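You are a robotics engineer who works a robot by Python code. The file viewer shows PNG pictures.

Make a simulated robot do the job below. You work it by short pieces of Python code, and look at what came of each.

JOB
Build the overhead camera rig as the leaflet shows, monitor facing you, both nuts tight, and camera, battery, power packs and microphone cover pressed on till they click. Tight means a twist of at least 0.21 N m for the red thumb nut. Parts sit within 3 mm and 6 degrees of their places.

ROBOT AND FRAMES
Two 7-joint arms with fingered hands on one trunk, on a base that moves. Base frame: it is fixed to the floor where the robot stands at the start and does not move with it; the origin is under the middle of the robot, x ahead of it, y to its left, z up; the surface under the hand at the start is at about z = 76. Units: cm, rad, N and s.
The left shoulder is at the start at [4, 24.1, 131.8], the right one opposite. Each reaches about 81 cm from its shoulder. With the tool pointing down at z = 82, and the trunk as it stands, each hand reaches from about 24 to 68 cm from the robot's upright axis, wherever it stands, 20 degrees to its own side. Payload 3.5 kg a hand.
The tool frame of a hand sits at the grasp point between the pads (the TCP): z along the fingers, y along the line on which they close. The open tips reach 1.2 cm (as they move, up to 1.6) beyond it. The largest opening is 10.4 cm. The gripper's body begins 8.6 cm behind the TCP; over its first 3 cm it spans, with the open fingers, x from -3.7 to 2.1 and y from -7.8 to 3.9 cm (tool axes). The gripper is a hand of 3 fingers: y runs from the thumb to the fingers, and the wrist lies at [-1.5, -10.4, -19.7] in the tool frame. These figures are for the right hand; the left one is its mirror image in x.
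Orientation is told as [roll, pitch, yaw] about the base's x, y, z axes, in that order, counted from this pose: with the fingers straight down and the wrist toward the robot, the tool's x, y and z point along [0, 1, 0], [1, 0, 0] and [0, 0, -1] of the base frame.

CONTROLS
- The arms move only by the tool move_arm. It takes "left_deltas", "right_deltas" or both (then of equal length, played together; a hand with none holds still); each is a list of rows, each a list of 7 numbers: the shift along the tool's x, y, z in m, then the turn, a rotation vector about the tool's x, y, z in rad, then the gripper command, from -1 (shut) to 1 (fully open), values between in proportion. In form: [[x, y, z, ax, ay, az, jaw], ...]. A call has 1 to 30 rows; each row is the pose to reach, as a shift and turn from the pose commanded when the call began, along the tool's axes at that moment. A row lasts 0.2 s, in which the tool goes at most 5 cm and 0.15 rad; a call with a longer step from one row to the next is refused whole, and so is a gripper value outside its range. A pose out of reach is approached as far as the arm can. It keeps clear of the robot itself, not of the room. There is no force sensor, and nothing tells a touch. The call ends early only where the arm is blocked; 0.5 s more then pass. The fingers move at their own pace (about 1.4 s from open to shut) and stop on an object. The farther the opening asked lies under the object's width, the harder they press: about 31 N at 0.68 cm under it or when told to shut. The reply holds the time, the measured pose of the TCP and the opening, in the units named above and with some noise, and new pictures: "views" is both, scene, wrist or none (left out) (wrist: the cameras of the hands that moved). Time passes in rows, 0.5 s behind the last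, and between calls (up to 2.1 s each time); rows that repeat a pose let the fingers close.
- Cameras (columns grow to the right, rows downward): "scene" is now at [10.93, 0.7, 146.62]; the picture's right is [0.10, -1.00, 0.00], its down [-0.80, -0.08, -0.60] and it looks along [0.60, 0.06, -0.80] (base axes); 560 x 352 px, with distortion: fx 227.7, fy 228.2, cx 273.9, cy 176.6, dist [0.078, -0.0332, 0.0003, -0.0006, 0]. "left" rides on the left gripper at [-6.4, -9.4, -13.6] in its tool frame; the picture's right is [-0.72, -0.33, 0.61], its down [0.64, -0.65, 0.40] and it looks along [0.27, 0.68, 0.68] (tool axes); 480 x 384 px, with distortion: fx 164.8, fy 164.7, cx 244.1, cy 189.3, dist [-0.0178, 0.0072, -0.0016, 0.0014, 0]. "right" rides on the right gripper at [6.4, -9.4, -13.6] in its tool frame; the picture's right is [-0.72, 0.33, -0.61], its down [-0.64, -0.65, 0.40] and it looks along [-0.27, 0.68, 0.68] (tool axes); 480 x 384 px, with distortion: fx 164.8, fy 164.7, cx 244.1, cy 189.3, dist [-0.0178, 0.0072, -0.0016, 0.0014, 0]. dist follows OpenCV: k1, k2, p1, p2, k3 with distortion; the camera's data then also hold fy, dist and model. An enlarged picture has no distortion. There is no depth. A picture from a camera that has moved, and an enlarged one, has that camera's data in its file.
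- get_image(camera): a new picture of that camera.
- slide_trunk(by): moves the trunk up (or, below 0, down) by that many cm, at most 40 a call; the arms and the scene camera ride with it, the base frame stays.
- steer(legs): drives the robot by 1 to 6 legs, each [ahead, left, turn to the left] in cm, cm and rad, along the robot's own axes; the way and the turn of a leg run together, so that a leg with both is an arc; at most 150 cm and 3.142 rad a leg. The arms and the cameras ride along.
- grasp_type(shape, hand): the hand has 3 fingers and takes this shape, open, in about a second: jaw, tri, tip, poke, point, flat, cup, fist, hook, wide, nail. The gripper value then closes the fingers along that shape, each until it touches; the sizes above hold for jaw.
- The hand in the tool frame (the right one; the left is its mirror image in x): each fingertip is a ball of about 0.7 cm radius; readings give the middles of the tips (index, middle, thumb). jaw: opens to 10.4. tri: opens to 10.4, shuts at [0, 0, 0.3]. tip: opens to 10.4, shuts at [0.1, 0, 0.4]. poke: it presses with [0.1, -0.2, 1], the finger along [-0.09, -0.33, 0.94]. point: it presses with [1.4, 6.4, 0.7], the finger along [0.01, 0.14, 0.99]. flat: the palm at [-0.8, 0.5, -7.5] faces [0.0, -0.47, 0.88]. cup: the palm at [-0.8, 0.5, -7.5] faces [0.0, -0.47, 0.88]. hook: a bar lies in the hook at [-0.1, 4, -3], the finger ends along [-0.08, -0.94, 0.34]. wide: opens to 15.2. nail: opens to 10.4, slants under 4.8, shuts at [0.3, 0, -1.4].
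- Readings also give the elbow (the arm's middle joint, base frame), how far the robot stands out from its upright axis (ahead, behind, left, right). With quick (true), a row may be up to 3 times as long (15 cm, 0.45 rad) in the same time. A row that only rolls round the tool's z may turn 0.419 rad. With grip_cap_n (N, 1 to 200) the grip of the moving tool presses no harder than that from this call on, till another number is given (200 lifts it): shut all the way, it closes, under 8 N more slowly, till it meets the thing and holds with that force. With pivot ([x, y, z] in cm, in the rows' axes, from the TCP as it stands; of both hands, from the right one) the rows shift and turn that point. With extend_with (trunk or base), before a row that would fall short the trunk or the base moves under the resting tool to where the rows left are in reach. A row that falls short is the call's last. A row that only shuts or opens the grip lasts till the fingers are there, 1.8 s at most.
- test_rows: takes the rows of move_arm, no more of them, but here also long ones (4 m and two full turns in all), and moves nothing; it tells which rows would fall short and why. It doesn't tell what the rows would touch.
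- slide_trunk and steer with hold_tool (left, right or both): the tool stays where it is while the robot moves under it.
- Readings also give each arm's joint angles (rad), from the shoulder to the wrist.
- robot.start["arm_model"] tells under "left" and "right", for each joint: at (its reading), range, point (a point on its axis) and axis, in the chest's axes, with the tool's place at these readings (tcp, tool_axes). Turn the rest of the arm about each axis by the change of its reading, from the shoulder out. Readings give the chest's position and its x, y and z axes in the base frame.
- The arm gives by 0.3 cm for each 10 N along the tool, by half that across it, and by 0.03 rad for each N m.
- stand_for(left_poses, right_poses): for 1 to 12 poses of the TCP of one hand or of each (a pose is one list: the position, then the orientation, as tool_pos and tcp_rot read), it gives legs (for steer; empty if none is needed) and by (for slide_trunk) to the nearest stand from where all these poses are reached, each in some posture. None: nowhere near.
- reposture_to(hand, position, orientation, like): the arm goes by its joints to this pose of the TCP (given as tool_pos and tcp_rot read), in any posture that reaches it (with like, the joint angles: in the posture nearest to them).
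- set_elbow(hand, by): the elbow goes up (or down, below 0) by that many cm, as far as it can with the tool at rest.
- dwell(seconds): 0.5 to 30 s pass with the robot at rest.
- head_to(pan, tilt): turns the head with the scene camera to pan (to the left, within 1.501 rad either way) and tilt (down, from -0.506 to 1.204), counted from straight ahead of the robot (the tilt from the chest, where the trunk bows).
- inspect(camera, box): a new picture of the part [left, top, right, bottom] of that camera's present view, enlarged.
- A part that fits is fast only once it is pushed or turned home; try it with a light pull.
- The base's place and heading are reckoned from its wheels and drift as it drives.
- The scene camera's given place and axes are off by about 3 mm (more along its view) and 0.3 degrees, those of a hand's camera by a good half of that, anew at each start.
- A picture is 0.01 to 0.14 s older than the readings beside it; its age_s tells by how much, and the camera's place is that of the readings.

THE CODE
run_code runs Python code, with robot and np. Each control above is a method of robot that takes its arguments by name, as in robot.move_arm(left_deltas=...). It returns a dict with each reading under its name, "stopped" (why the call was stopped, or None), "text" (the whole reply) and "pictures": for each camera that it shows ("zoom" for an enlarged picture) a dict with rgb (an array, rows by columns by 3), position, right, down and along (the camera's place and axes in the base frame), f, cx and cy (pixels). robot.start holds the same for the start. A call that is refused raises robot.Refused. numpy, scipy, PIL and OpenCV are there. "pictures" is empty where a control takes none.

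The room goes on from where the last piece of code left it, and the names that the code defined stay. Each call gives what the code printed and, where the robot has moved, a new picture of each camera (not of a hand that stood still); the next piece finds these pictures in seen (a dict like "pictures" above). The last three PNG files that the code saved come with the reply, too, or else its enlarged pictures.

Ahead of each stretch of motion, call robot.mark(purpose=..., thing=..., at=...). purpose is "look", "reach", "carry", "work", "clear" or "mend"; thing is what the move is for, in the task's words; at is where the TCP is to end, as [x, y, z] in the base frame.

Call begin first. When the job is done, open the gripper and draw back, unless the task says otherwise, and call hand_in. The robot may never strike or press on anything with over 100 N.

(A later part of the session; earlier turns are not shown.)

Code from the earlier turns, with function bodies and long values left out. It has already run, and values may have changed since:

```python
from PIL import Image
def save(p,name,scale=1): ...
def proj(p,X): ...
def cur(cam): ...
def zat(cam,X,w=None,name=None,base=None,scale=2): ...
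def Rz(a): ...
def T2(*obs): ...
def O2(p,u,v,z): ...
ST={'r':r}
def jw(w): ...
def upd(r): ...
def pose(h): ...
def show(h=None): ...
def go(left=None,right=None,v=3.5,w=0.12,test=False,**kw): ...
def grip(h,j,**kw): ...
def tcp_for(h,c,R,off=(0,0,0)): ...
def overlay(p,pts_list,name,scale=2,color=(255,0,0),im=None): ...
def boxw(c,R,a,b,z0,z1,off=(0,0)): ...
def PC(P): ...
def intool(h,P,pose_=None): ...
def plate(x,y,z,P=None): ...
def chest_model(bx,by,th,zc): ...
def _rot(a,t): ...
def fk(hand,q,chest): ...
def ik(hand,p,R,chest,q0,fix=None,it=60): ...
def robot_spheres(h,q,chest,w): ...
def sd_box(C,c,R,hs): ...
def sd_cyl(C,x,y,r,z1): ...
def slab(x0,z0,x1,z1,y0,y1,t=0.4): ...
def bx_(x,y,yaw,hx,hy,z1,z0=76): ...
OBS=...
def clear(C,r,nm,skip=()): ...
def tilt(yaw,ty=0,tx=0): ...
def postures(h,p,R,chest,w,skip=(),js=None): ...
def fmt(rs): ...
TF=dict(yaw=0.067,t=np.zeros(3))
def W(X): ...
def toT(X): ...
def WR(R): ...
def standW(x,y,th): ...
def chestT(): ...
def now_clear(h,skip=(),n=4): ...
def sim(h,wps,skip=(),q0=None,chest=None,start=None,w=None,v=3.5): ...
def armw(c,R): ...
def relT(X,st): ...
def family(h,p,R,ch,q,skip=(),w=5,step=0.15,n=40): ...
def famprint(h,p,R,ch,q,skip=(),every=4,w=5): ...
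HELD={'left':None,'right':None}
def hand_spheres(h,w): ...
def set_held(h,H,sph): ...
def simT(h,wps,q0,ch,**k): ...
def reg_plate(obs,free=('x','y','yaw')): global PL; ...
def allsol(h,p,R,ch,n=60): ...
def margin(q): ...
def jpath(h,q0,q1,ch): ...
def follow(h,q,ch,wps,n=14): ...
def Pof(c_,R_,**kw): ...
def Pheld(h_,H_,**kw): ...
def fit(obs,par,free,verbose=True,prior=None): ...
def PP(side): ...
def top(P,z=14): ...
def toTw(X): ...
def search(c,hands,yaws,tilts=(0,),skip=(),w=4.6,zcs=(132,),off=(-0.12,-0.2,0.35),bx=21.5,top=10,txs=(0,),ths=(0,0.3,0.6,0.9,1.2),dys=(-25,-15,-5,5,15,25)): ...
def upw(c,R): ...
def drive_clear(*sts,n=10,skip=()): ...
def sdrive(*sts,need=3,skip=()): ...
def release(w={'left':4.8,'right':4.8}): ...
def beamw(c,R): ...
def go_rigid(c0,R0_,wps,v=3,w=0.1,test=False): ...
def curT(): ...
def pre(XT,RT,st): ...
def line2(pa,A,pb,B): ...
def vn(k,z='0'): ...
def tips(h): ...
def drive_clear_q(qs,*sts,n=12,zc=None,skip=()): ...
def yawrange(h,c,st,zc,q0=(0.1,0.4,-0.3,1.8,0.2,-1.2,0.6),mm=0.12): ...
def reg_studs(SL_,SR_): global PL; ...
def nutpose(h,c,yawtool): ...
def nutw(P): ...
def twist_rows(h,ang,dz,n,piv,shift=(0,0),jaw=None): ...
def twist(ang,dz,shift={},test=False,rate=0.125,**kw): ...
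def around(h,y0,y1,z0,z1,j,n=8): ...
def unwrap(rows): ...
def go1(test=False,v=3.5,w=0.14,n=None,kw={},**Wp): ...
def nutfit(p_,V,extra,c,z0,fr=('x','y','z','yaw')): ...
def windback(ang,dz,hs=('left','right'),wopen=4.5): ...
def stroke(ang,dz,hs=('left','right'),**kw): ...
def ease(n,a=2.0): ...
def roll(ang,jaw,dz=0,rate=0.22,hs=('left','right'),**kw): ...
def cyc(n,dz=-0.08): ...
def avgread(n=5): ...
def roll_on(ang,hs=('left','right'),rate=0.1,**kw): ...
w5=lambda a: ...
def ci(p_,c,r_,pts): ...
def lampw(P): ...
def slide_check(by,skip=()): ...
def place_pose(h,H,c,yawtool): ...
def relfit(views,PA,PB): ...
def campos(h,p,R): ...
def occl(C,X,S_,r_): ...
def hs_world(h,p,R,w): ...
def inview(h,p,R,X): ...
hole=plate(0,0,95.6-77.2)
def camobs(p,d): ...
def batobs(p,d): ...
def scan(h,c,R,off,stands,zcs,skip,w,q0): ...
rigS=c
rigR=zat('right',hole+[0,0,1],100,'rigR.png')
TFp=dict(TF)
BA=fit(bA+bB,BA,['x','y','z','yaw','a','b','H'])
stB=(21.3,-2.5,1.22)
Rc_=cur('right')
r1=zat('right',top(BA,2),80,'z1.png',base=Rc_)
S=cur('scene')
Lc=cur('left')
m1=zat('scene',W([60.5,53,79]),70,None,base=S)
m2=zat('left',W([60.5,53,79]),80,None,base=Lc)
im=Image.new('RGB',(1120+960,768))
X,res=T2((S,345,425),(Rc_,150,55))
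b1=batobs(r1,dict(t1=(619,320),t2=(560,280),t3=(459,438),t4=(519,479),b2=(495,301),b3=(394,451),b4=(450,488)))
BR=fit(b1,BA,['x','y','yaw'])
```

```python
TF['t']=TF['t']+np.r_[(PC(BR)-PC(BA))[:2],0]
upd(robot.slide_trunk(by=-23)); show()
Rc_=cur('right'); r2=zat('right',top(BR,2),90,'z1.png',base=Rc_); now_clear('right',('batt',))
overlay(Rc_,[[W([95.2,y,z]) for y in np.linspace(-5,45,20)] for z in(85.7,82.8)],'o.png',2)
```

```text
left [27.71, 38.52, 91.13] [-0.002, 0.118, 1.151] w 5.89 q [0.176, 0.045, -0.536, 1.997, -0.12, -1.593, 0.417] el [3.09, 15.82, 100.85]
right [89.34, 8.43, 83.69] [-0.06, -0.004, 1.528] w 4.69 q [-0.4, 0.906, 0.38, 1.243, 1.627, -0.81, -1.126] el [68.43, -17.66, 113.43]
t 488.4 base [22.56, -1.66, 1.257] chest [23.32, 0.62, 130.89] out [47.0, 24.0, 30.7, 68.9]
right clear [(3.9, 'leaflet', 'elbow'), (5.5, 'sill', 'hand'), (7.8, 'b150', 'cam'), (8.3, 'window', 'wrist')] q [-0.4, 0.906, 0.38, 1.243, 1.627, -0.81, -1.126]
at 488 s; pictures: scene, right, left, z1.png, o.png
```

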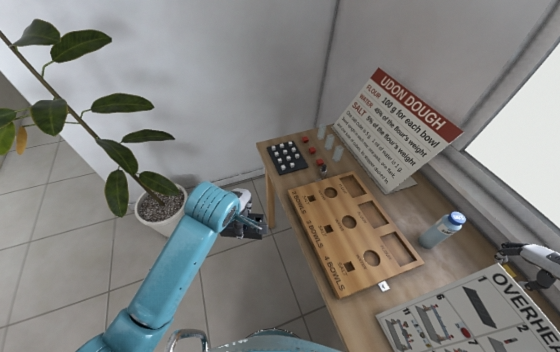

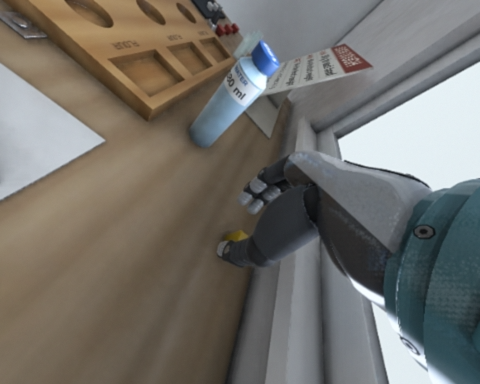

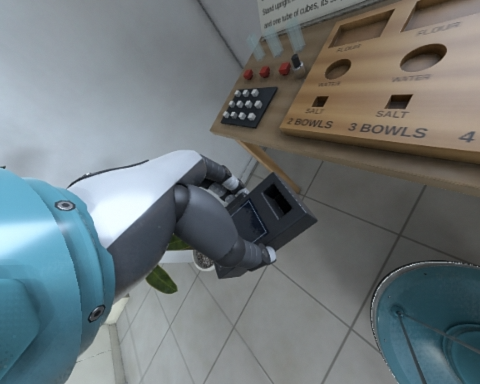

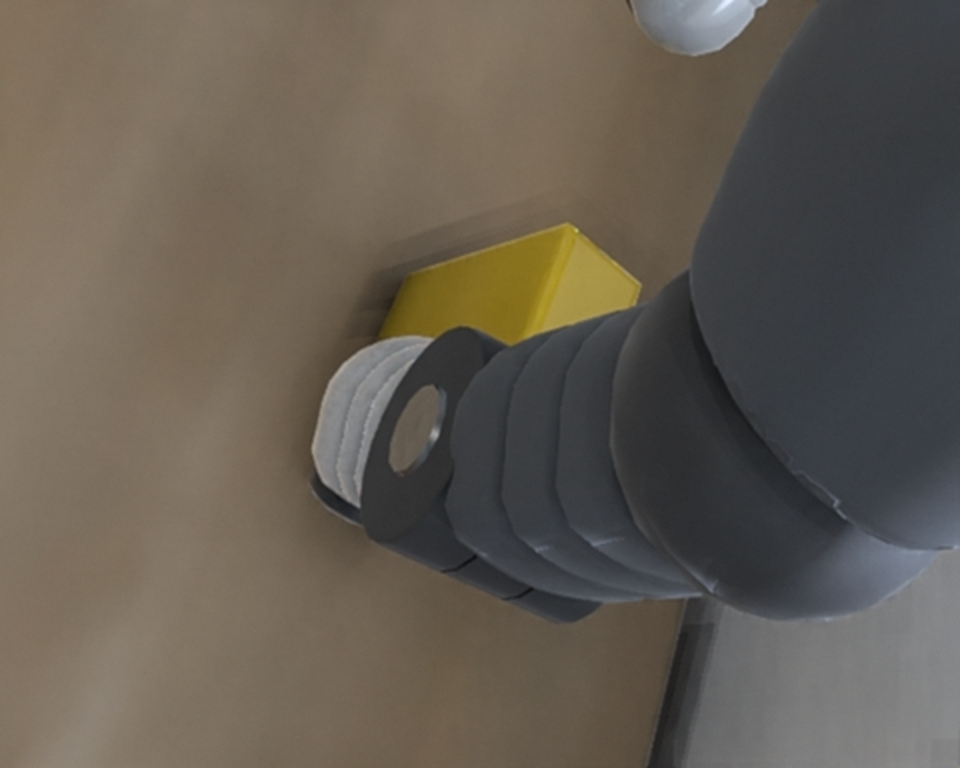

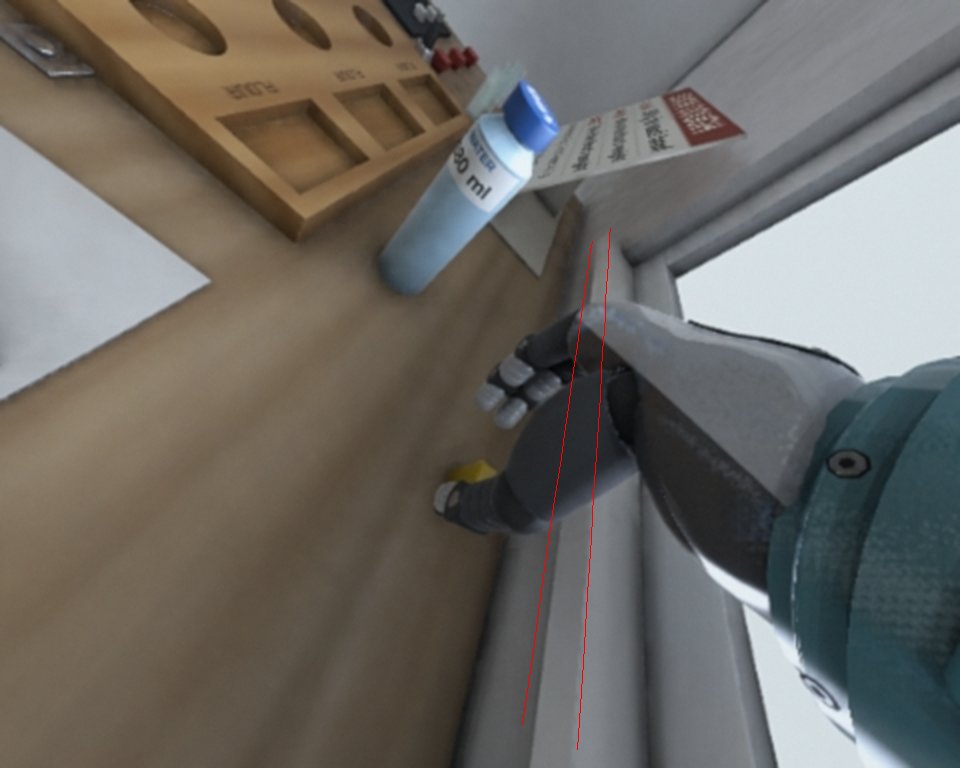

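```python
b2=batobs(r2,dict(t1=(643,286),t2=(570,222),b2=(409,274)))
BR2=fit(b1+b2,BR,['x','y','z','yaw']); fit(b2,BR,['x','y'])
# sill top edge in this picture, taken at z=85.7
for u,v in((560,760),(578,560)): print(toT(O2(Rc_,u,v,85.7)))
Rb=tilt(BR2['yaw']+np.pi/2,-0.08,0); cbw=top(BR2,3.63-0.62); cbw[2]=76.15+3.63-0.62
pb=tcp_for('right',cbw,Rb,(-0.2,0,0.35)); print(pb)
wr=[(pb+[-0.6,0,2.6],Rb,jw(4.8)),(pb,Rb,jw(4.8))]
q=sim('right',wr,skip=('batt',),v=1); go(right=wr,test=True)
famprint('right',toT(pb),Rz(-TF['yaw'])@Rb,chestT(),q,skip=('batt','sill'),every=3);
```

```text
x=93.185(0.019) y=8.740(0.016) z=76.399(0.047) yaw=-0.039(0.006) | rms 0.027 max 0.05@9
x=93.338(0.02) y=8.895(0.02) | rms 0.018 max 0.03@2
[94.194 -5.403 85.7  ]
[94.259  1.463 85.7  ]
[92.958  8.749 79.493]
sim right end q [-0.05  0.87  0.24  0.81  1.66 -0.87 -1.44] [(1.9, 'sill', 'hand', [91.0, 5.0, 80.0]), (2.0, 'leaflet', 'elbow', [91.0, 5.0, 79.0]), (5.2, 'wall', 'hand', [91.0, 5.0, 80.0]), (5.6, 'window', 'hand', [91.0, 5.0, 79.0])]
3 rows: every row is in reach
right fingertips at the last pose, as now bent (base frame): [[92.4, 11.9, 79.0], [94.1, 11.8, 79.1], [92.8, 5.7, 79.1]]
   q [ 0.13  1.2  -0.79  0.81  2.77 -0.58 -1.77] elbow [ 71. -14. 118.] [(5.2, 'wall', 'hand'), (5.4, 'window', 'wrist')]
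   q [ 0.02  1.14 -0.5   0.81  2.48 -0.62 -1.64] elbow [ 70. -15. 117.] [(5.2, 'wall', 'hand'), (5.6, 'window', 'hand')]
   q [-0.05  1.05 -0.22  0.81  2.18 -0.69 -1.53] elbow [ 69. -15. 115.] [(5.2, 'wall', 'hand'), (5.6, 'window', 'hand')]
   q [-0.06  0.95  0.06  0.81  1.87 -0.79 -1.46] elbow [ 68. -15. 113.] [(3.7, 'leaflet', 'elbow'), (5.2, 'wall', 'hand')]
   q [-0.03  0.83  0.33  0.81  1.56 -0.92 -1.43] elbow [ 66. -14. 111.] [(1.2, 'leaflet', 'elbow'), (5.2, 'wall', 'hand')]
   q [ 0.05  0.71  0.59  0.81  1.25 -1.06 -1.46] elbow [ 65. -12. 109.] [(-1.0, 'leaflet', 'elbow'), (5.2, 'wall', 'hand')]
   q [ 0.17  0.61  0.86  0.81  0.96 -1.19 -1.53] elbow [ 64. -10. 108.] [(-2.5, 'leaflet', 'elbow'), (5.2, 'wall', 'hand')]
   q [ 0.3   0.53  1.12  0.81  0.66 -1.3  -1.64] elbow [ 63.  -7. 107.] [(-3.0, 'leaflet', 'elbow'), (5.2, 'wall', 'hand')]
   q [ 0.45  0.49  1.38  0.81  0.37 -1.37 -1.77] elbow [ 64.  -3. 108.] [(-2.6, 'leaflet', 'elbow'), (5.2, 'wall', 'hand')]
   q [ 0.6   0.48  1.64  0.81  0.07 -1.4  -1.92] elbow [ 64.  -1. 109.] [(-1.2, 'leaflet', 'elbow'), (5.1, 'window', 'wrist')]
   q [ 0.75  0.51  1.9   0.81 -0.23 -1.39 -2.06] elbow [ 66.   1. 111.] [(1.0, 'leaflet', 'elbow'), (4.8, 'window', 'wrist')]
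   q [ 0.89  0.57  2.16  0.81 -0.53 -1.33 -2.2 ] elbow [ 67.   2. 113.] [(3.7, 'leaflet', 'elbow'), (4.6, 'window', 'wrist')]
   q [ 1.02  0.66  2.42  0.81 -0.83 -1.24 -2.32] elbow [ 69.   2. 116.] [(4.4, 'window', 'wrist'), (5.2, 'wall', 'hand')]
at 488 s; pictures: scene
```

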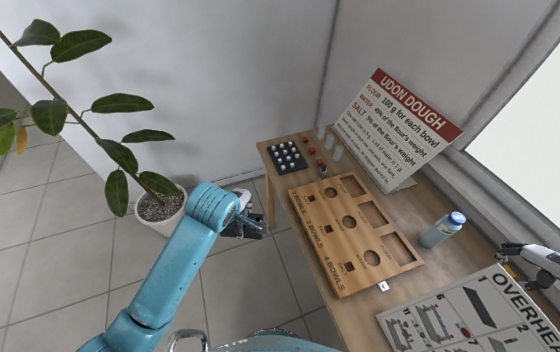

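```python
upd(robot.set_elbow(hand='right',by=3.5)); now_clear('right',('batt',))
BR3=fit(b1+b2,dict(BR2,z=76.3),['x','y'])
cbw=top(BR3,3.0); cbw[2]=79.2
pb=tcp_for('right',cbw,Rb,(-0.2,0,0.35))
go(right=[(pb+[-0.6,0,2.6],Rb,jw(4.8)),(pb,Rb,jw(4.8))],v=1.4); now_clear('right',('batt',))
r3=zat('right',top(BR3,2.5),100,'z1.png')
```

```text
right clear [(5.5, 'sill', 'hand'), (7.2, 'leaflet', 'elbow'), (7.8, 'b150', 'cam'), (8.4, 'window', 'wrist')] q [-0.485, 1.045, 0.236, 1.248, 1.861, -0.654, -1.161]
x=93.218(0.01) y=8.768(0.009) | rms 0.030 max 0.07@9
right at [92.87, 8.82, 79.61] [-0.079, 0.0, 1.526] w 4.69 err [-0.12  0.04  0.08]
right clear [(1.9, 'sill', 'hand'), (3.6, 'leaflet', 'elbow'), (5.3, 'wall', 'hand'), (5.6, 'window', 'hand')] q [-0.08, 0.941, 0.086, 0.831, 1.841, -0.794, -1.436]
at 491 s; pictures: scene, right, z1.png
```

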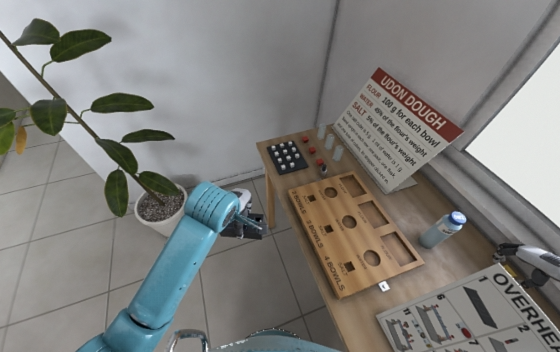

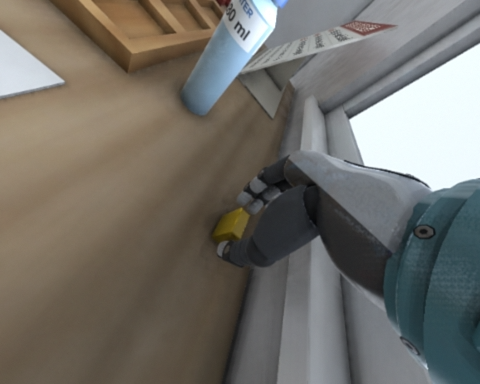

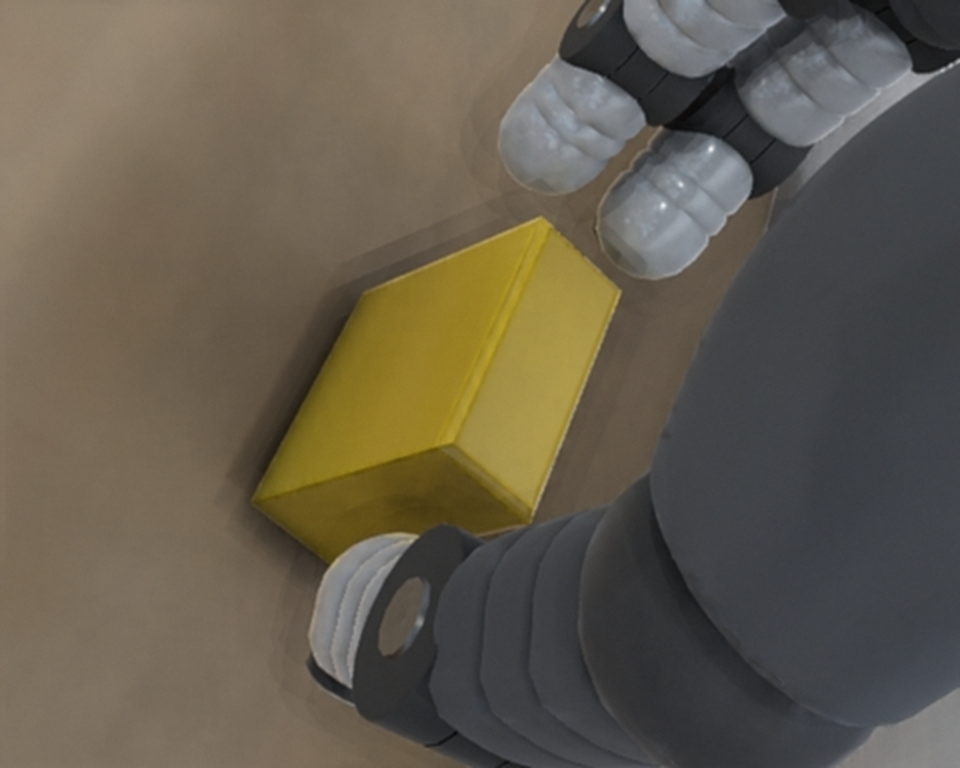

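```python
b3=batobs(r3,dict(t1=(623,290),t2=(542,215),t3=(447,443),t4=(531,525),b2=(362,294),b3=(249,501)))
BR4=fit(b3,BR3,['x','y','z','yaw']); BR5=fit(b1+b2+b3,BR3,['x','y','z','yaw','a','b','H'])
intool('right',BR4); intool('right',BR5); print(ST['r']['right_fingertips'])
p,R=pose('right')
for t in ST['r']['right_fingertips']:
    X=p+R@np.array(t); print(proj(r3,X)*2, 0.7*r3['f']*2/((X-r3['position'])@r3['along']))
```

```text
x=93.114(0.052) y=8.722(0.059) z=76.299(0.09) yaw=-0.035(0.008) | rms 0.027 max 0.05@2
x=93.222(0.016) y=8.794(0.015) z=76.226(0.045) yaw=-0.043(0.005) a=0.697(0.008) b=1.588(0.008) H=3.600(0.032) | rms 0.038 max 0.09@9
right in tool: origin [ 0.01 -0.09  3.32] rot vs upright [ 0.001  0.079 -1.56 ]
right in tool: origin [-0.08 -0.01  3.4 ] rot vs upright [ 0.     0.079 -1.569]
[[0.65, 3.15, 0.43], [-1.12, 3.05, 0.37], [0.02, -3.11, 0.36]]
[539.077 128.228] 56.06191906414318
[640.042 219.015] 55.03362632281467
[373.792 605.472] 71.17922149539655
at 491 s; pictures: none, as the robot has not moved
```

```python
grip('right',-1,grip_cap_n=12)
r4=zat('right',top(BR3,2.5),100,'z1.png')
```

```text
right grip 2.82 [92.88, 8.8, 79.6] [-0.079, 0.0, 1.526] [[0.64, 2.09, 0.26], [-1.07, 1.82, 0.38], [0.04, -2.0, 0.31]]
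at 493 s; pictures: scene, right, z1.png
```

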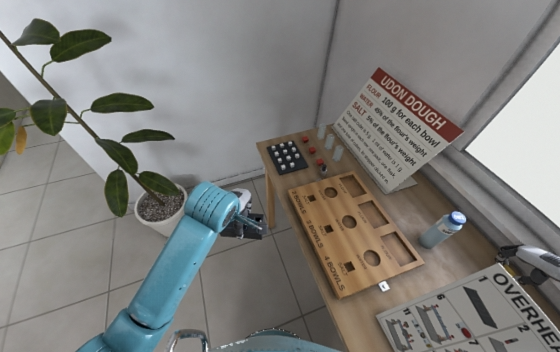

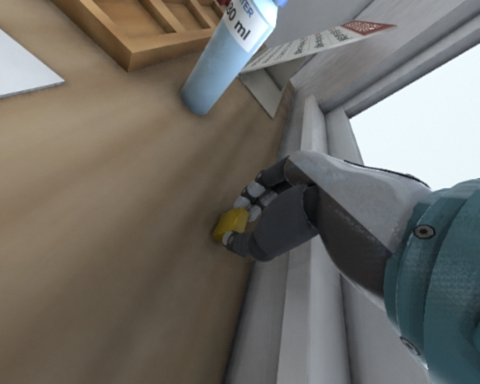

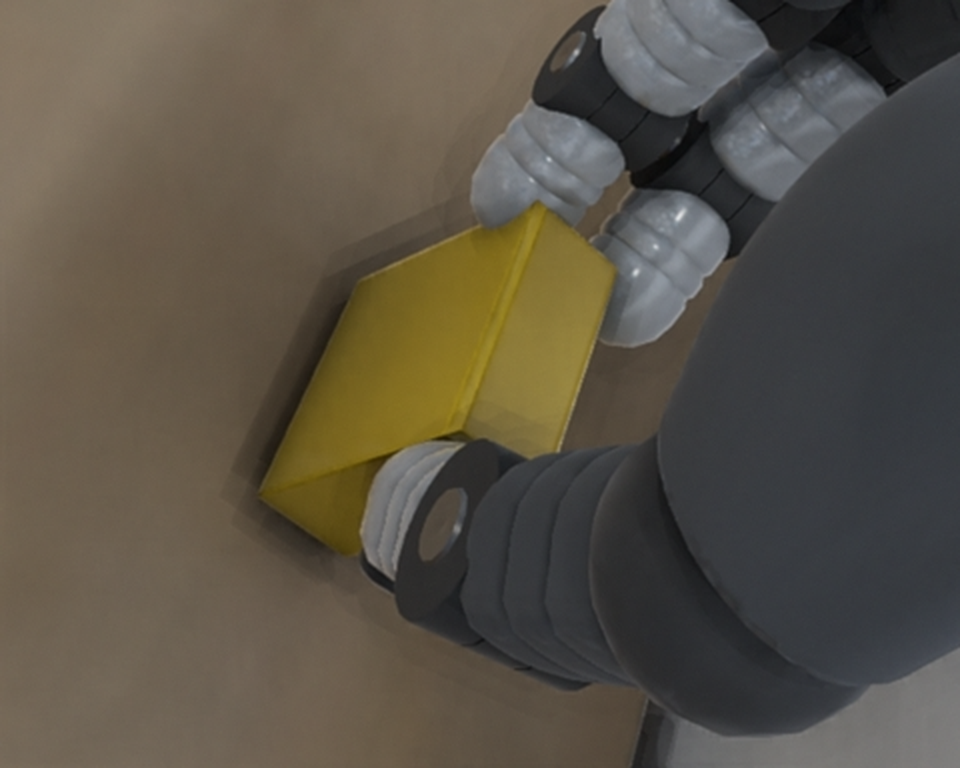

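```python
pr,Rr=pose('right'); OBS.pop('batt',None)
robot.mark(purpose='carry',thing='battery',at=[66.5,-88,102])
go(right=[(pr+[-0.2,0,1.5],Rr,-1),(pr+[-3.5,0,4.8],Rr,-1)],v=1.4)
print(ST['r']['right_fingertips']); now_clear('right')
r5=zat('right',pose('right')[0]+[0.3,0,-0.9],100,'z1.png')
```

```text
right at [89.44, 8.95, 84.44] [-0.081, 0.0, 1.526] w 2.61 err [0.06 0.15 0.04]
[[0.61, 2.11, 0.41], [-1.12, 1.87, 0.38], [0.04, -2.0, 0.31]]
right clear [(5.3, 'sill', 'hand'), (7.9, 'leaflet', 'elbow'), (8.4, 'window', 'wrist'), (8.5, 'b150', 'cam')] q [-0.501, 1.07, 0.229, 1.278, 1.843, -0.623, -1.121]
at 494 s; pictures: scene, right, z1.png
```

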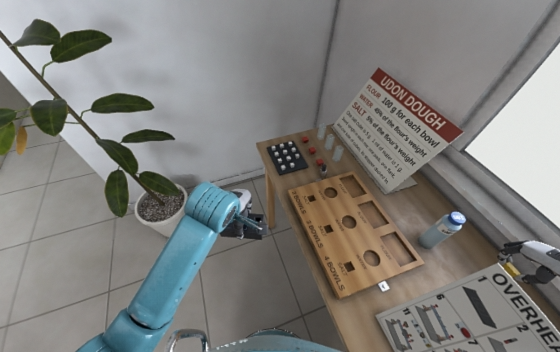

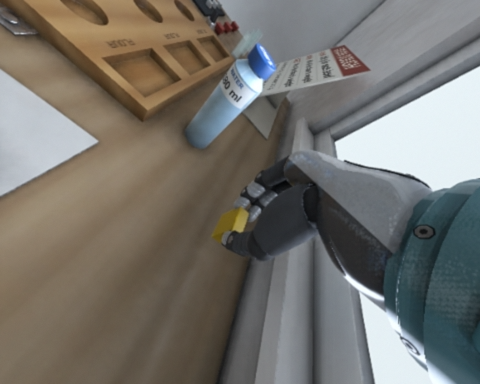

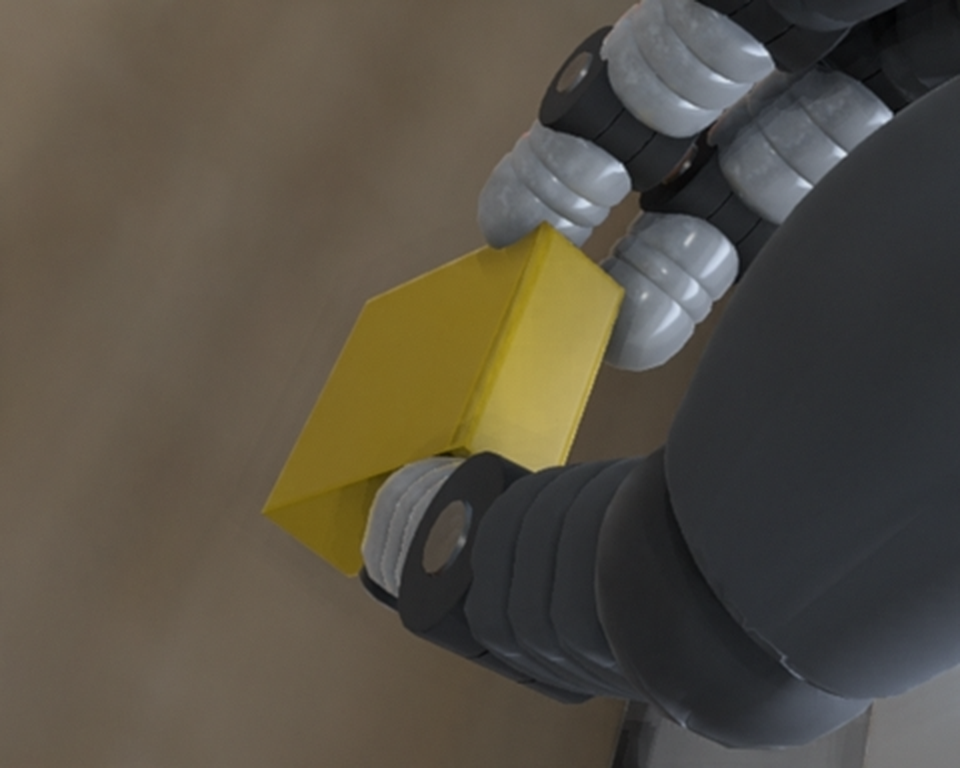

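```python
b5=batobs(r5,dict(t1=(625,291),t2=(545,221),t3=(462,446),b2=(366,301),b3=(262,512),b4=(349,578)))
BH=fit(b5,dict(BR5,x=89.7,y=9,z=81),['x','y','z','yaw','rx','ry']); HB=intool('right',BH)
HELD['right']=np.array([[*(HB[0]+[0,0,-1.5]),2.2]])
slide_check(23)
upd(robot.slide_trunk(by=23)); show()
Image.fromarray(rigS['rgb'][100:270,120:440]).resize((1280,680),Image.LANCZOS).save('z1.png')
Image.fromarray(rigR['rgb'][20:330,150:330]).resize((720,1240),Image.LANCZOS).save('z2.png')
```

```text
x=89.830(0.048) y=8.984(0.056) z=80.885(0.09) yaw=-0.003(0.009) rx=-0.036(0.008) ry=0.011(0.008) | rms 0.023 max 0.04@3
right in tool: origin [-0.1   0.05  3.58] rot vs upright [-0.033  0.092 -1.529]
left [(np.float64(-1.2), (37.6, 'board', 'hand')), (np.float64(-0.8), (37.6, 'board', 'hand')), (np.float64(-0.5), (37.6, 'board', 'hand')), (np.float64(-0.3), (37.6, 'board', 'hand'))]
right [(np.float64(-0.5), (9.1, 'window', 'hand')), (np.float64(-0.2), (8.8, 'window', 'wrist')), (np.float64(0.1), (8.5, 'window', 'wrist')), (np.float64(0.4), (8.4, 'window', 'wrist')), (np.float64(0.7), (8.6, 'window', 'wrist'))]
left [27.7, 38.74, 114.09] [0.0, 0.119, 1.152] w 5.89 q [0.129, -0.051, -0.443, 1.922, -0.159, -1.557, 0.304] el [4.83, 13.22, 124.33]
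right [89.49, 8.82, 107.16] [-0.079, 0.0, 1.526] w 2.63 q [-0.321, 0.846, 0.408, 1.23, 1.447, -0.895, -1.072] el [67.45, -17.45, 134.82]
t 497.6 base [22.57, -1.66, 1.257] chest [22.76, -1.31, 153.94] out [47.0, 24.0, 29.7, 68.5]
at 498 s; pictures: scene, right, left, z1.png, z2.png
```

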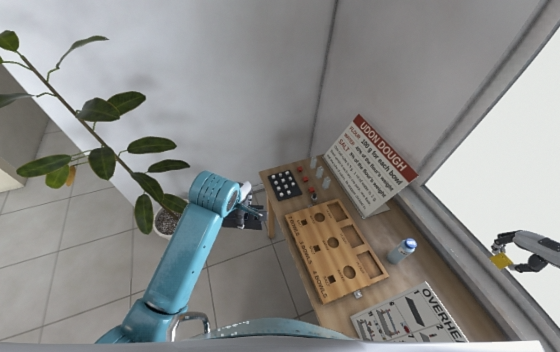

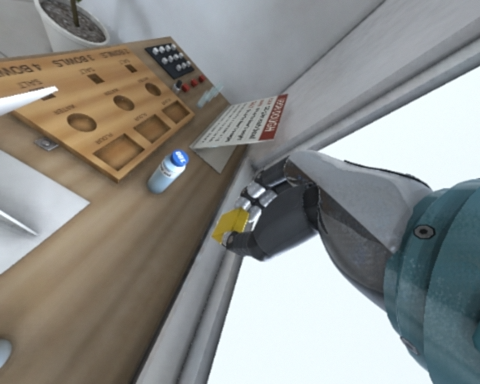

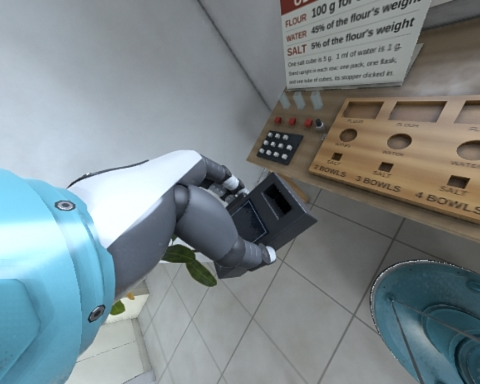

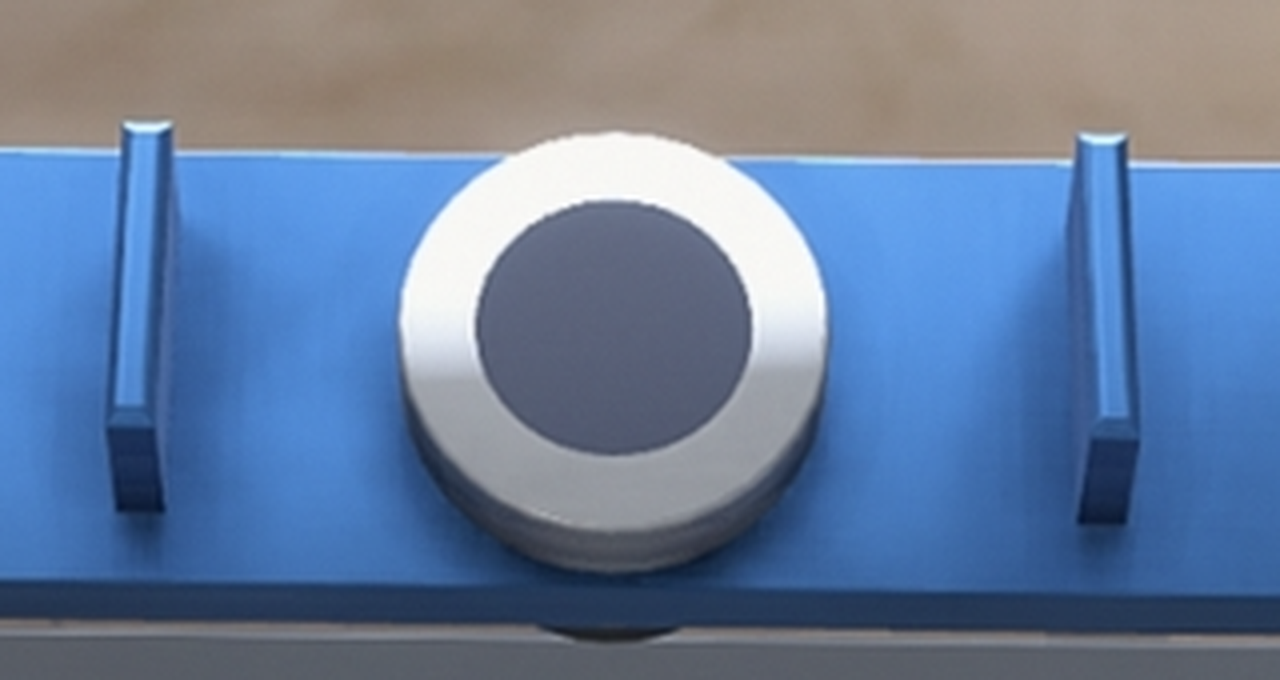

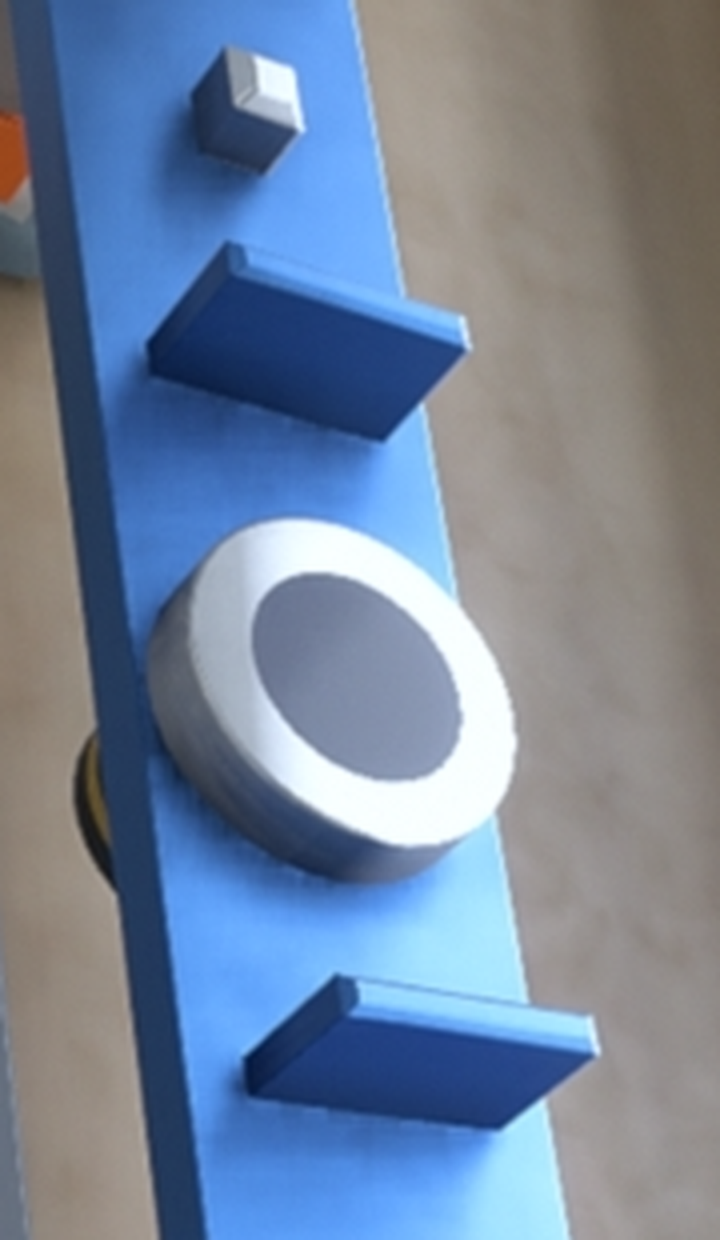

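```python
fs=lambda u,v:(u/2+240,v/2+200); fr=lambda u,v:(u/2+300,v/2+40)
oS=[(rigS,e,*fs(u,v)) for e,u,v in [('[-wx,yo,0]',115,512),('[-wx,yi,0]',164,512),('[-wx,yo,wh]',106,428),('[-wx,yi,wh]',157,428),('[wx,yo,wh]',121,123),('[wx,yi,wh]',174,123),
 ('[-wx,-yi,0]',1079,523),('[-wx,-yo,0]',1126,523),('[-wx,-yi,wh]',1090,438),('[-wx,-yo,wh]',1140,439),('[wx,-yi,wh]',1077,135),('[wx,-yo,wh]',1129,135)]]
oS+=[(rigS,['[bw,-9,0]','[bw,9,0]'],*fs(u,v)) for u,v in((20,150),(400,154),(850,161),(1260,166))]+[(rigS,['[-bw,-9,0]','[-bw,9,0]'],*fs(u,v)) for u,v in((20,578),(400,583),(850,590),(1260,595))]
oS+=ci(rigS,'[lx,ly,lt]','1.685',[fs(*u) for u in[(475,326),(515,235),(614,199),(712,235),(753,328),(712,418),(614,456),(515,416)]])
oS+=[(rigS,e,u,v) for e,u,v in[('[-pq,py+pq,0]',88,401),('[-pq,py-pq,0]',137,402),('[-pq,py+pq,ph]',83,379),('[-pq,py-pq,ph]',135,380),('[pq,py+pq,ph]',87,334),('[pq,py-pq,ph]',138,335)]]
oR=[(rigR,e,*fr(u,v)) for e,u,v in [('[-wx,yi,0]',150,374),('[wx,yi,0]',385,441),('[-wx,yo,0]',146,343),('[-wx,yo,wh]',228,241),('[-wx,yi,wh]',232,274),('[wx,yi,wh]',470,349),
 ('[-wx,-yo,0]',249,1097),('[wx,-yo,0]',501,1130),('[-wx,-yi,0]',243,1056),('[-wx,-yi,wh]',337,973),('[-wx,-yo,wh]',345,1016),('[wx,-yo,wh]',600,1054),
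 ('[-pq,py+pq,0]',191,97),('[-pq,py-pq,0]',198,152),('[pq,py-pq,0]',263,174),('[-pq,py+pq,ph]',224,47),('[-pq,py-pq,ph]',236,109),('[pq,py-pq,ph]',304,129),('[pq,py+pq,ph]',293,68)]]
oR+=[(rigR,['[bw,-9,0]','[bw,9,0]'],*fr(u,v)) for u,v in((354,10),(440,500),(516,930),(568,1230))]+[(rigR,['[-bw,-9,0]','[-bw,9,0]'],*fr(u,v)) for u,v in((50,20),(112,500),(206,1230))]
oR+=ci(rigR,'[lx,ly,lt]','1.685',[fr(*u) for u in[(252,640),(270,592),(325,572),(400,600),(450,660),(463,720),(440,765),(390,780),(320,755),(270,700)]])
RG=dict(x=hole[0],y=hole[1],z=95.55,yaw=0.031,wx=2,yi=5.4,yo=5.95,wh=2.2,bw=2.87,lx=0,ly=0,lt=1.27,pq=0.55,py=11,ph=1.1)
fr_=['x','y','z','yaw','wx','yi','yo','wh','bw','lx','ly','lt','pq','py','ph']
RG=fit(oS+oR,RG,fr_)
RG1=fit(oS,RG,[k for k in fr_ if k not in('z','lt')]); RG2=fit(oR,RG,[k for k in fr_ if k not in('z','lt')])
```

```text
x=66.547(0.009) y=-83.606(0.008) z=95.148(0.015) yaw=0.029(0.001) wx=2.010(0.007) yi=5.604(0.01) yo=6.227(0.009) wh=2.396(0.017) bw=2.911(0.009) lx=-0.037(0.021) ly=0.108(0.017) lt=1.249(0.032) pq=0.613(0.006) py=10.904(0.013) ph=1.115(0.02) | rms 0.104 max 0.20@26
x=66.387(0.009) y=-83.559(0.009) yaw=0.031(0.001) wx=2.017(0.01) yi=5.601(0.012) yo=6.216(0.012) wh=2.420(0.03) bw=2.894(0.011) lx=-0.046(0.019) ly=0.110(0.018) pq=0.621(0.009) py=10.891(0.016) ph=1.175(0.043) | rms 0.016 max 0.04@21
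x=66.712(0.009) y=-83.628(0.013) yaw=0.030(0.001) wx=2.014(0.01) yi=5.626(0.015) yo=6.209(0.015) wh=2.460(0.02) bw=2.919(0.014) lx=-0.046(0.018) ly=0.111(0.021) pq=0.583(0.009) py=10.919(0.023) ph=1.158(0.025) | rms 0.021 max 0.06@16
at 498 s; pictures: none, as the robot has not moved
```

```python
stP=(18.5,-88,0)
pr,Rr=pose('right')
pq,Rq=pre([50,-110,113],tilt(0.9),stP); print(toT(pq))
wr=[(pr+[-6,1,4],Rz(0.1)@Rr,-1),(pq,Rq,-1)]
qr=sim('right',wr,w=2.7); t=go(right=wr,test=True)
ql=np.array(ST['r']['left_joint angles'])
for mid in((15,-22,0.3),(14,-25,0.3),(16,-18,0.3),(15,-30,0.4)):
    print(mid); drive_clear_q({'left':ql,'right':qr},mid,stP,n=20)
```

```text
[ 51.823  18.918 113.   ]
sim right end q [-0.17  0.7  -0.2   2.15  0.89 -1.14 -0.43] [(6.0, 'leaflet', 'hand', [68.0, 11.0, 113.0]), (8.8, 'window', 'wrist', [87.0, 5.0, 108.0]), (17.2, 'b180', 'hand', [87.0, 5.0, 108.0]), (19.2, 'sill', 'hand', [87.0, 5.0, 108.0])]
14 rows: every row is in reach
right fingertips at the last pose, as now bent (base frame): [[51.4, 22.7, 112.8], [52.9, 23.5, 112.8], [54.2, 19.6, 112.9]]
(15, -22, 0.3)
left (12.1, 'leaflet', 'hand') right (10.4, 'leaflet', 'hand') max x 20.8
(14, -25, 0.3)
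left (12.8, 'leaflet', 'hand') right (10.5, 'leaflet', 'hand') max x 20.8
(16, -18, 0.3)
left (11.6, 'leaflet', 'hand') right (10.4, 'leaflet', 'hand') max x 20.7
(15, -30, 0.4)
left (12.8, 'leaflet', 'hand') right (10.2, 'leaflet', 'hand') max x 21.2
at 498 s; pictures: scene
```

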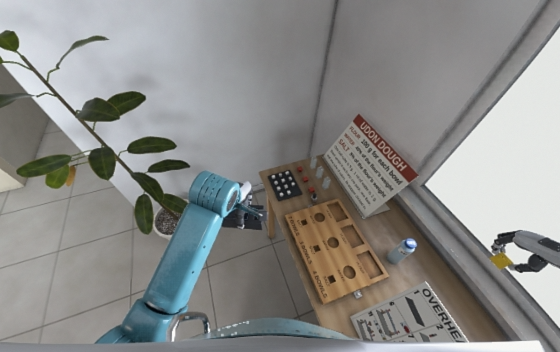

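```python
go(right=wr,v=3.5,w=0.1)
robot.mark(purpose='carry',thing='camera body',at=[66.5,-84,99.3])
TF.update(TFp); TF['t']=TFp['t'].copy(); print(TF)
sdrive((15,-22,0.3),stP); print(curT())
S=cur('scene'); hole=plate(0,0,95.55-77.2)
c=zat('scene',hole,170,'z1.png',base=S); a=zat('left',hole,130,'z2.png'); b=zat('right',hole,100,'z3.png')
```

```text
right at [53.02, 21.21, 113.27] [0.002, 0.0, 2.164] w 2.59 err [-0.2  -0.3   0.27]
{'yaw': np.float64(0.03136469361726574), 't': array([2.018, 1.551, 0.   ])}
drive clear (11.0, 'leaflet', 'hand', 'right') max base x 20.7
left [62.13, -76.05, 113.99] [0.001, 0.12, -0.088] w 5.77 q [0.147, -0.014, -0.475, 1.923, -0.134, -1.564, 0.347] el [31.4, -62.04, 124.26]
right [54.07, -105.89, 113.25] [-0.002, 0.004, 0.926] w 2.48 q [-0.178, 0.693, -0.183, 2.169, 0.894, -1.166, -0.431] el [24.15, -127.31, 130.1]
t 507.6 base [22.76, -84.82, 0.019] chest [22.83, -84.57, 153.87] out [47.0, 24.0, 30.0, 50.5]
[ 18.024 -86.979  -0.012]
at 508 s; pictures: scene, right, left, z1.png, z2.png, z3.png
```

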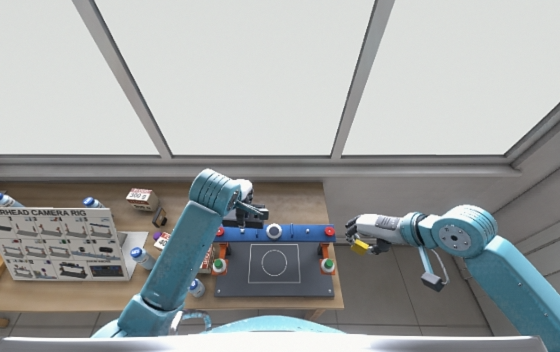

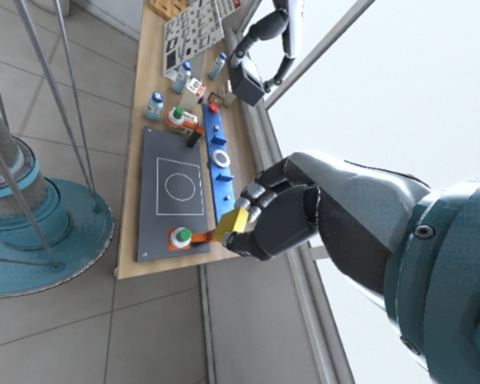

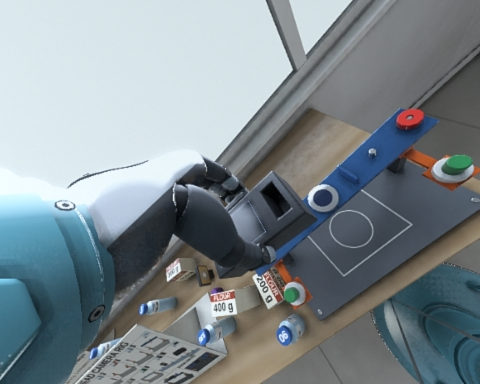

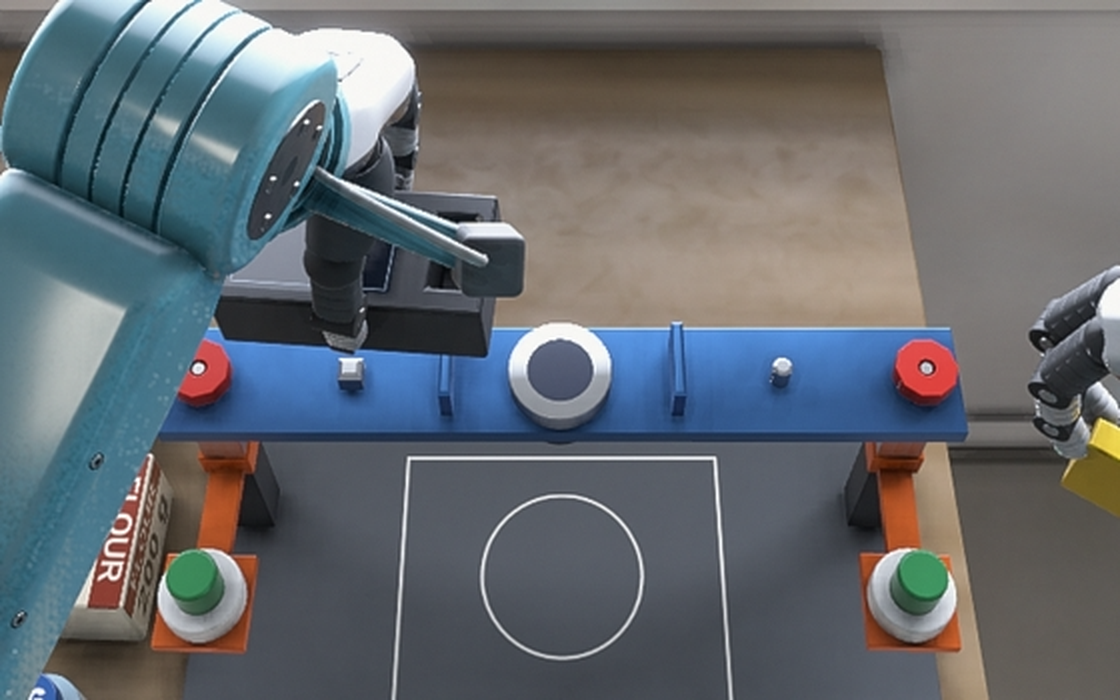

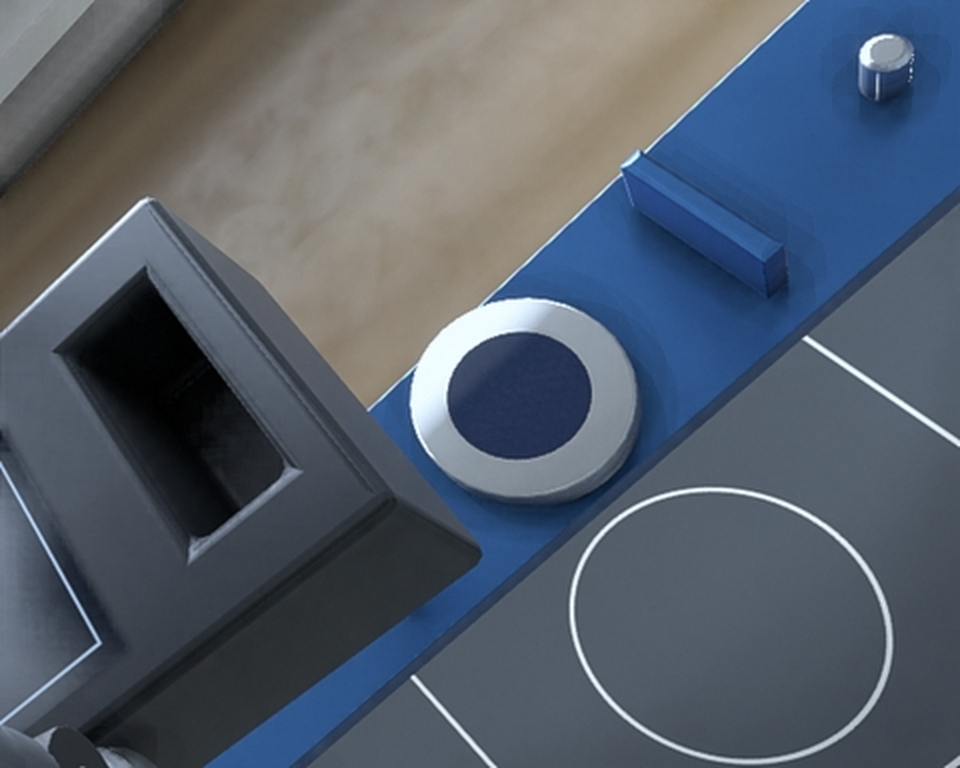

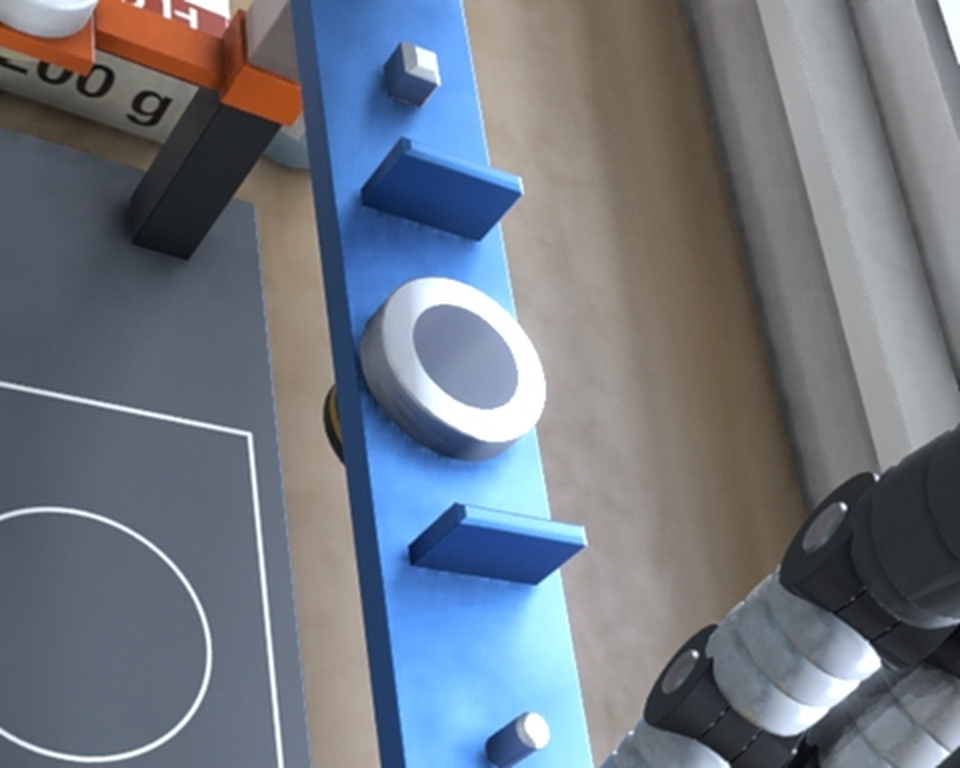

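```python
RS=dict(wx=2.0,yi=5.58,yo=6.18,wh=2.42,bw=2.89,lx=-0.045,ly=0.11,lt=1.25,pq=0.6,py=10.86,ph=1.15)
def ln(p,A,B,pts): return [(p,[A,B],*u) for u in pts]
def pt(p,L_): return [(p,e,u,v) for e,u,v in L_]
FAR=('[bw,-9,0]','[bw,9,0]'); NEAR=('[-bw,-9,0]','[-bw,9,0]')
oa=pt(a,[('[wx,-yi,wh]',621,168),('[wx,-yo,wh]',641,151),('[wx,-yi,0]',634,208),('[-wx,-yi,0]',769,298),('[-wx,-yo,0]',787,280),('[-wx,-yi,wh]',763,263),('[-wx,-yo,wh]',785,247)])+ln(a,*FAR,[(800,5),(660,137),(550,241),(380,400)])+ci(a,'[lx,ly,lt]','1.675',[(447,398),(468,352),(520,331),(572,348),(592,393),(570,440),(518,459),(467,442)])
ob_=pt(b,[('[-wx,yi,0]',364,205),('[wx,yi,0]',480,240),('[-wx,yo,0]',361,190),('[-wx,yo,wh]',402,137),('[wx,yi,wh]',524,195),('[-wx,-yo,0]',411,564),('[wx,-yo,0]',537,585),('[-wx,-yi,wh]',455,503),('[-wx,-yo,wh]',459,523),('[wx,-yo,wh]',586,545)])+ln(b,*FAR,[(463,5),(508,270),(572,650)])+ci(b,'[lx,ly,lt]','1.675',[(413,340),(424,313),(452,304),(490,320),(517,370),(508,400),(480,409),(440,390)])
oc=pt(c,[('[-wx,yo,0]',439,414),('[-wx,yi,0]',453,414),('[-wx,-yi,0]',672,415),('[-wx,-yo,0]',685,415),('[wx,-yi,wh]',671,323),('[wx,-yo,wh]',684,323)])+ln(c,*FAR,[(500,328),(750,328),(940,328)])+ln(c,*NEAR,[(170,432),(500,432),(950,433)])+ci(c,'[lx,ly,lt]','1.675',[(527,370),(560,338),(593,370),(560,402)])
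RG=fit(oa+ob_+oc,dict(RS,x=hole[0],y=hole[1],z=95.55,yaw=0.03),['x','y','z','yaw'])
for o_ in(oa,ob_,oc): fit(o_,dict(RG,z=95.5),['x','y','yaw'])
b2_=zat('right',pose('left')[0]+[0,0,-1],80,'z1.png'); a2_=zat('left',pose('left')[0]+[0,0,-1],170,'z2.png')
```

```text
x=65.059(0.007) y=-84.125(0.006) z=95.637(0.012) yaw=0.013(0.001) | rms 0.083 max 0.30@40
x=65.067(0.011) y=-84.245(0.009) yaw=0.018(0.002) | rms 0.038 max 0.10@14
x=65.233(0.009) y=-84.030(0.01) yaw=0.013(0.001) | rms 0.029 max 0.08@20
x=65.072(0.009) y=-83.919(0.011) yaw=0.015(0.001) | rms 0.040 max 0.11@0
at 508 s; pictures: z1.png, z2.png
```

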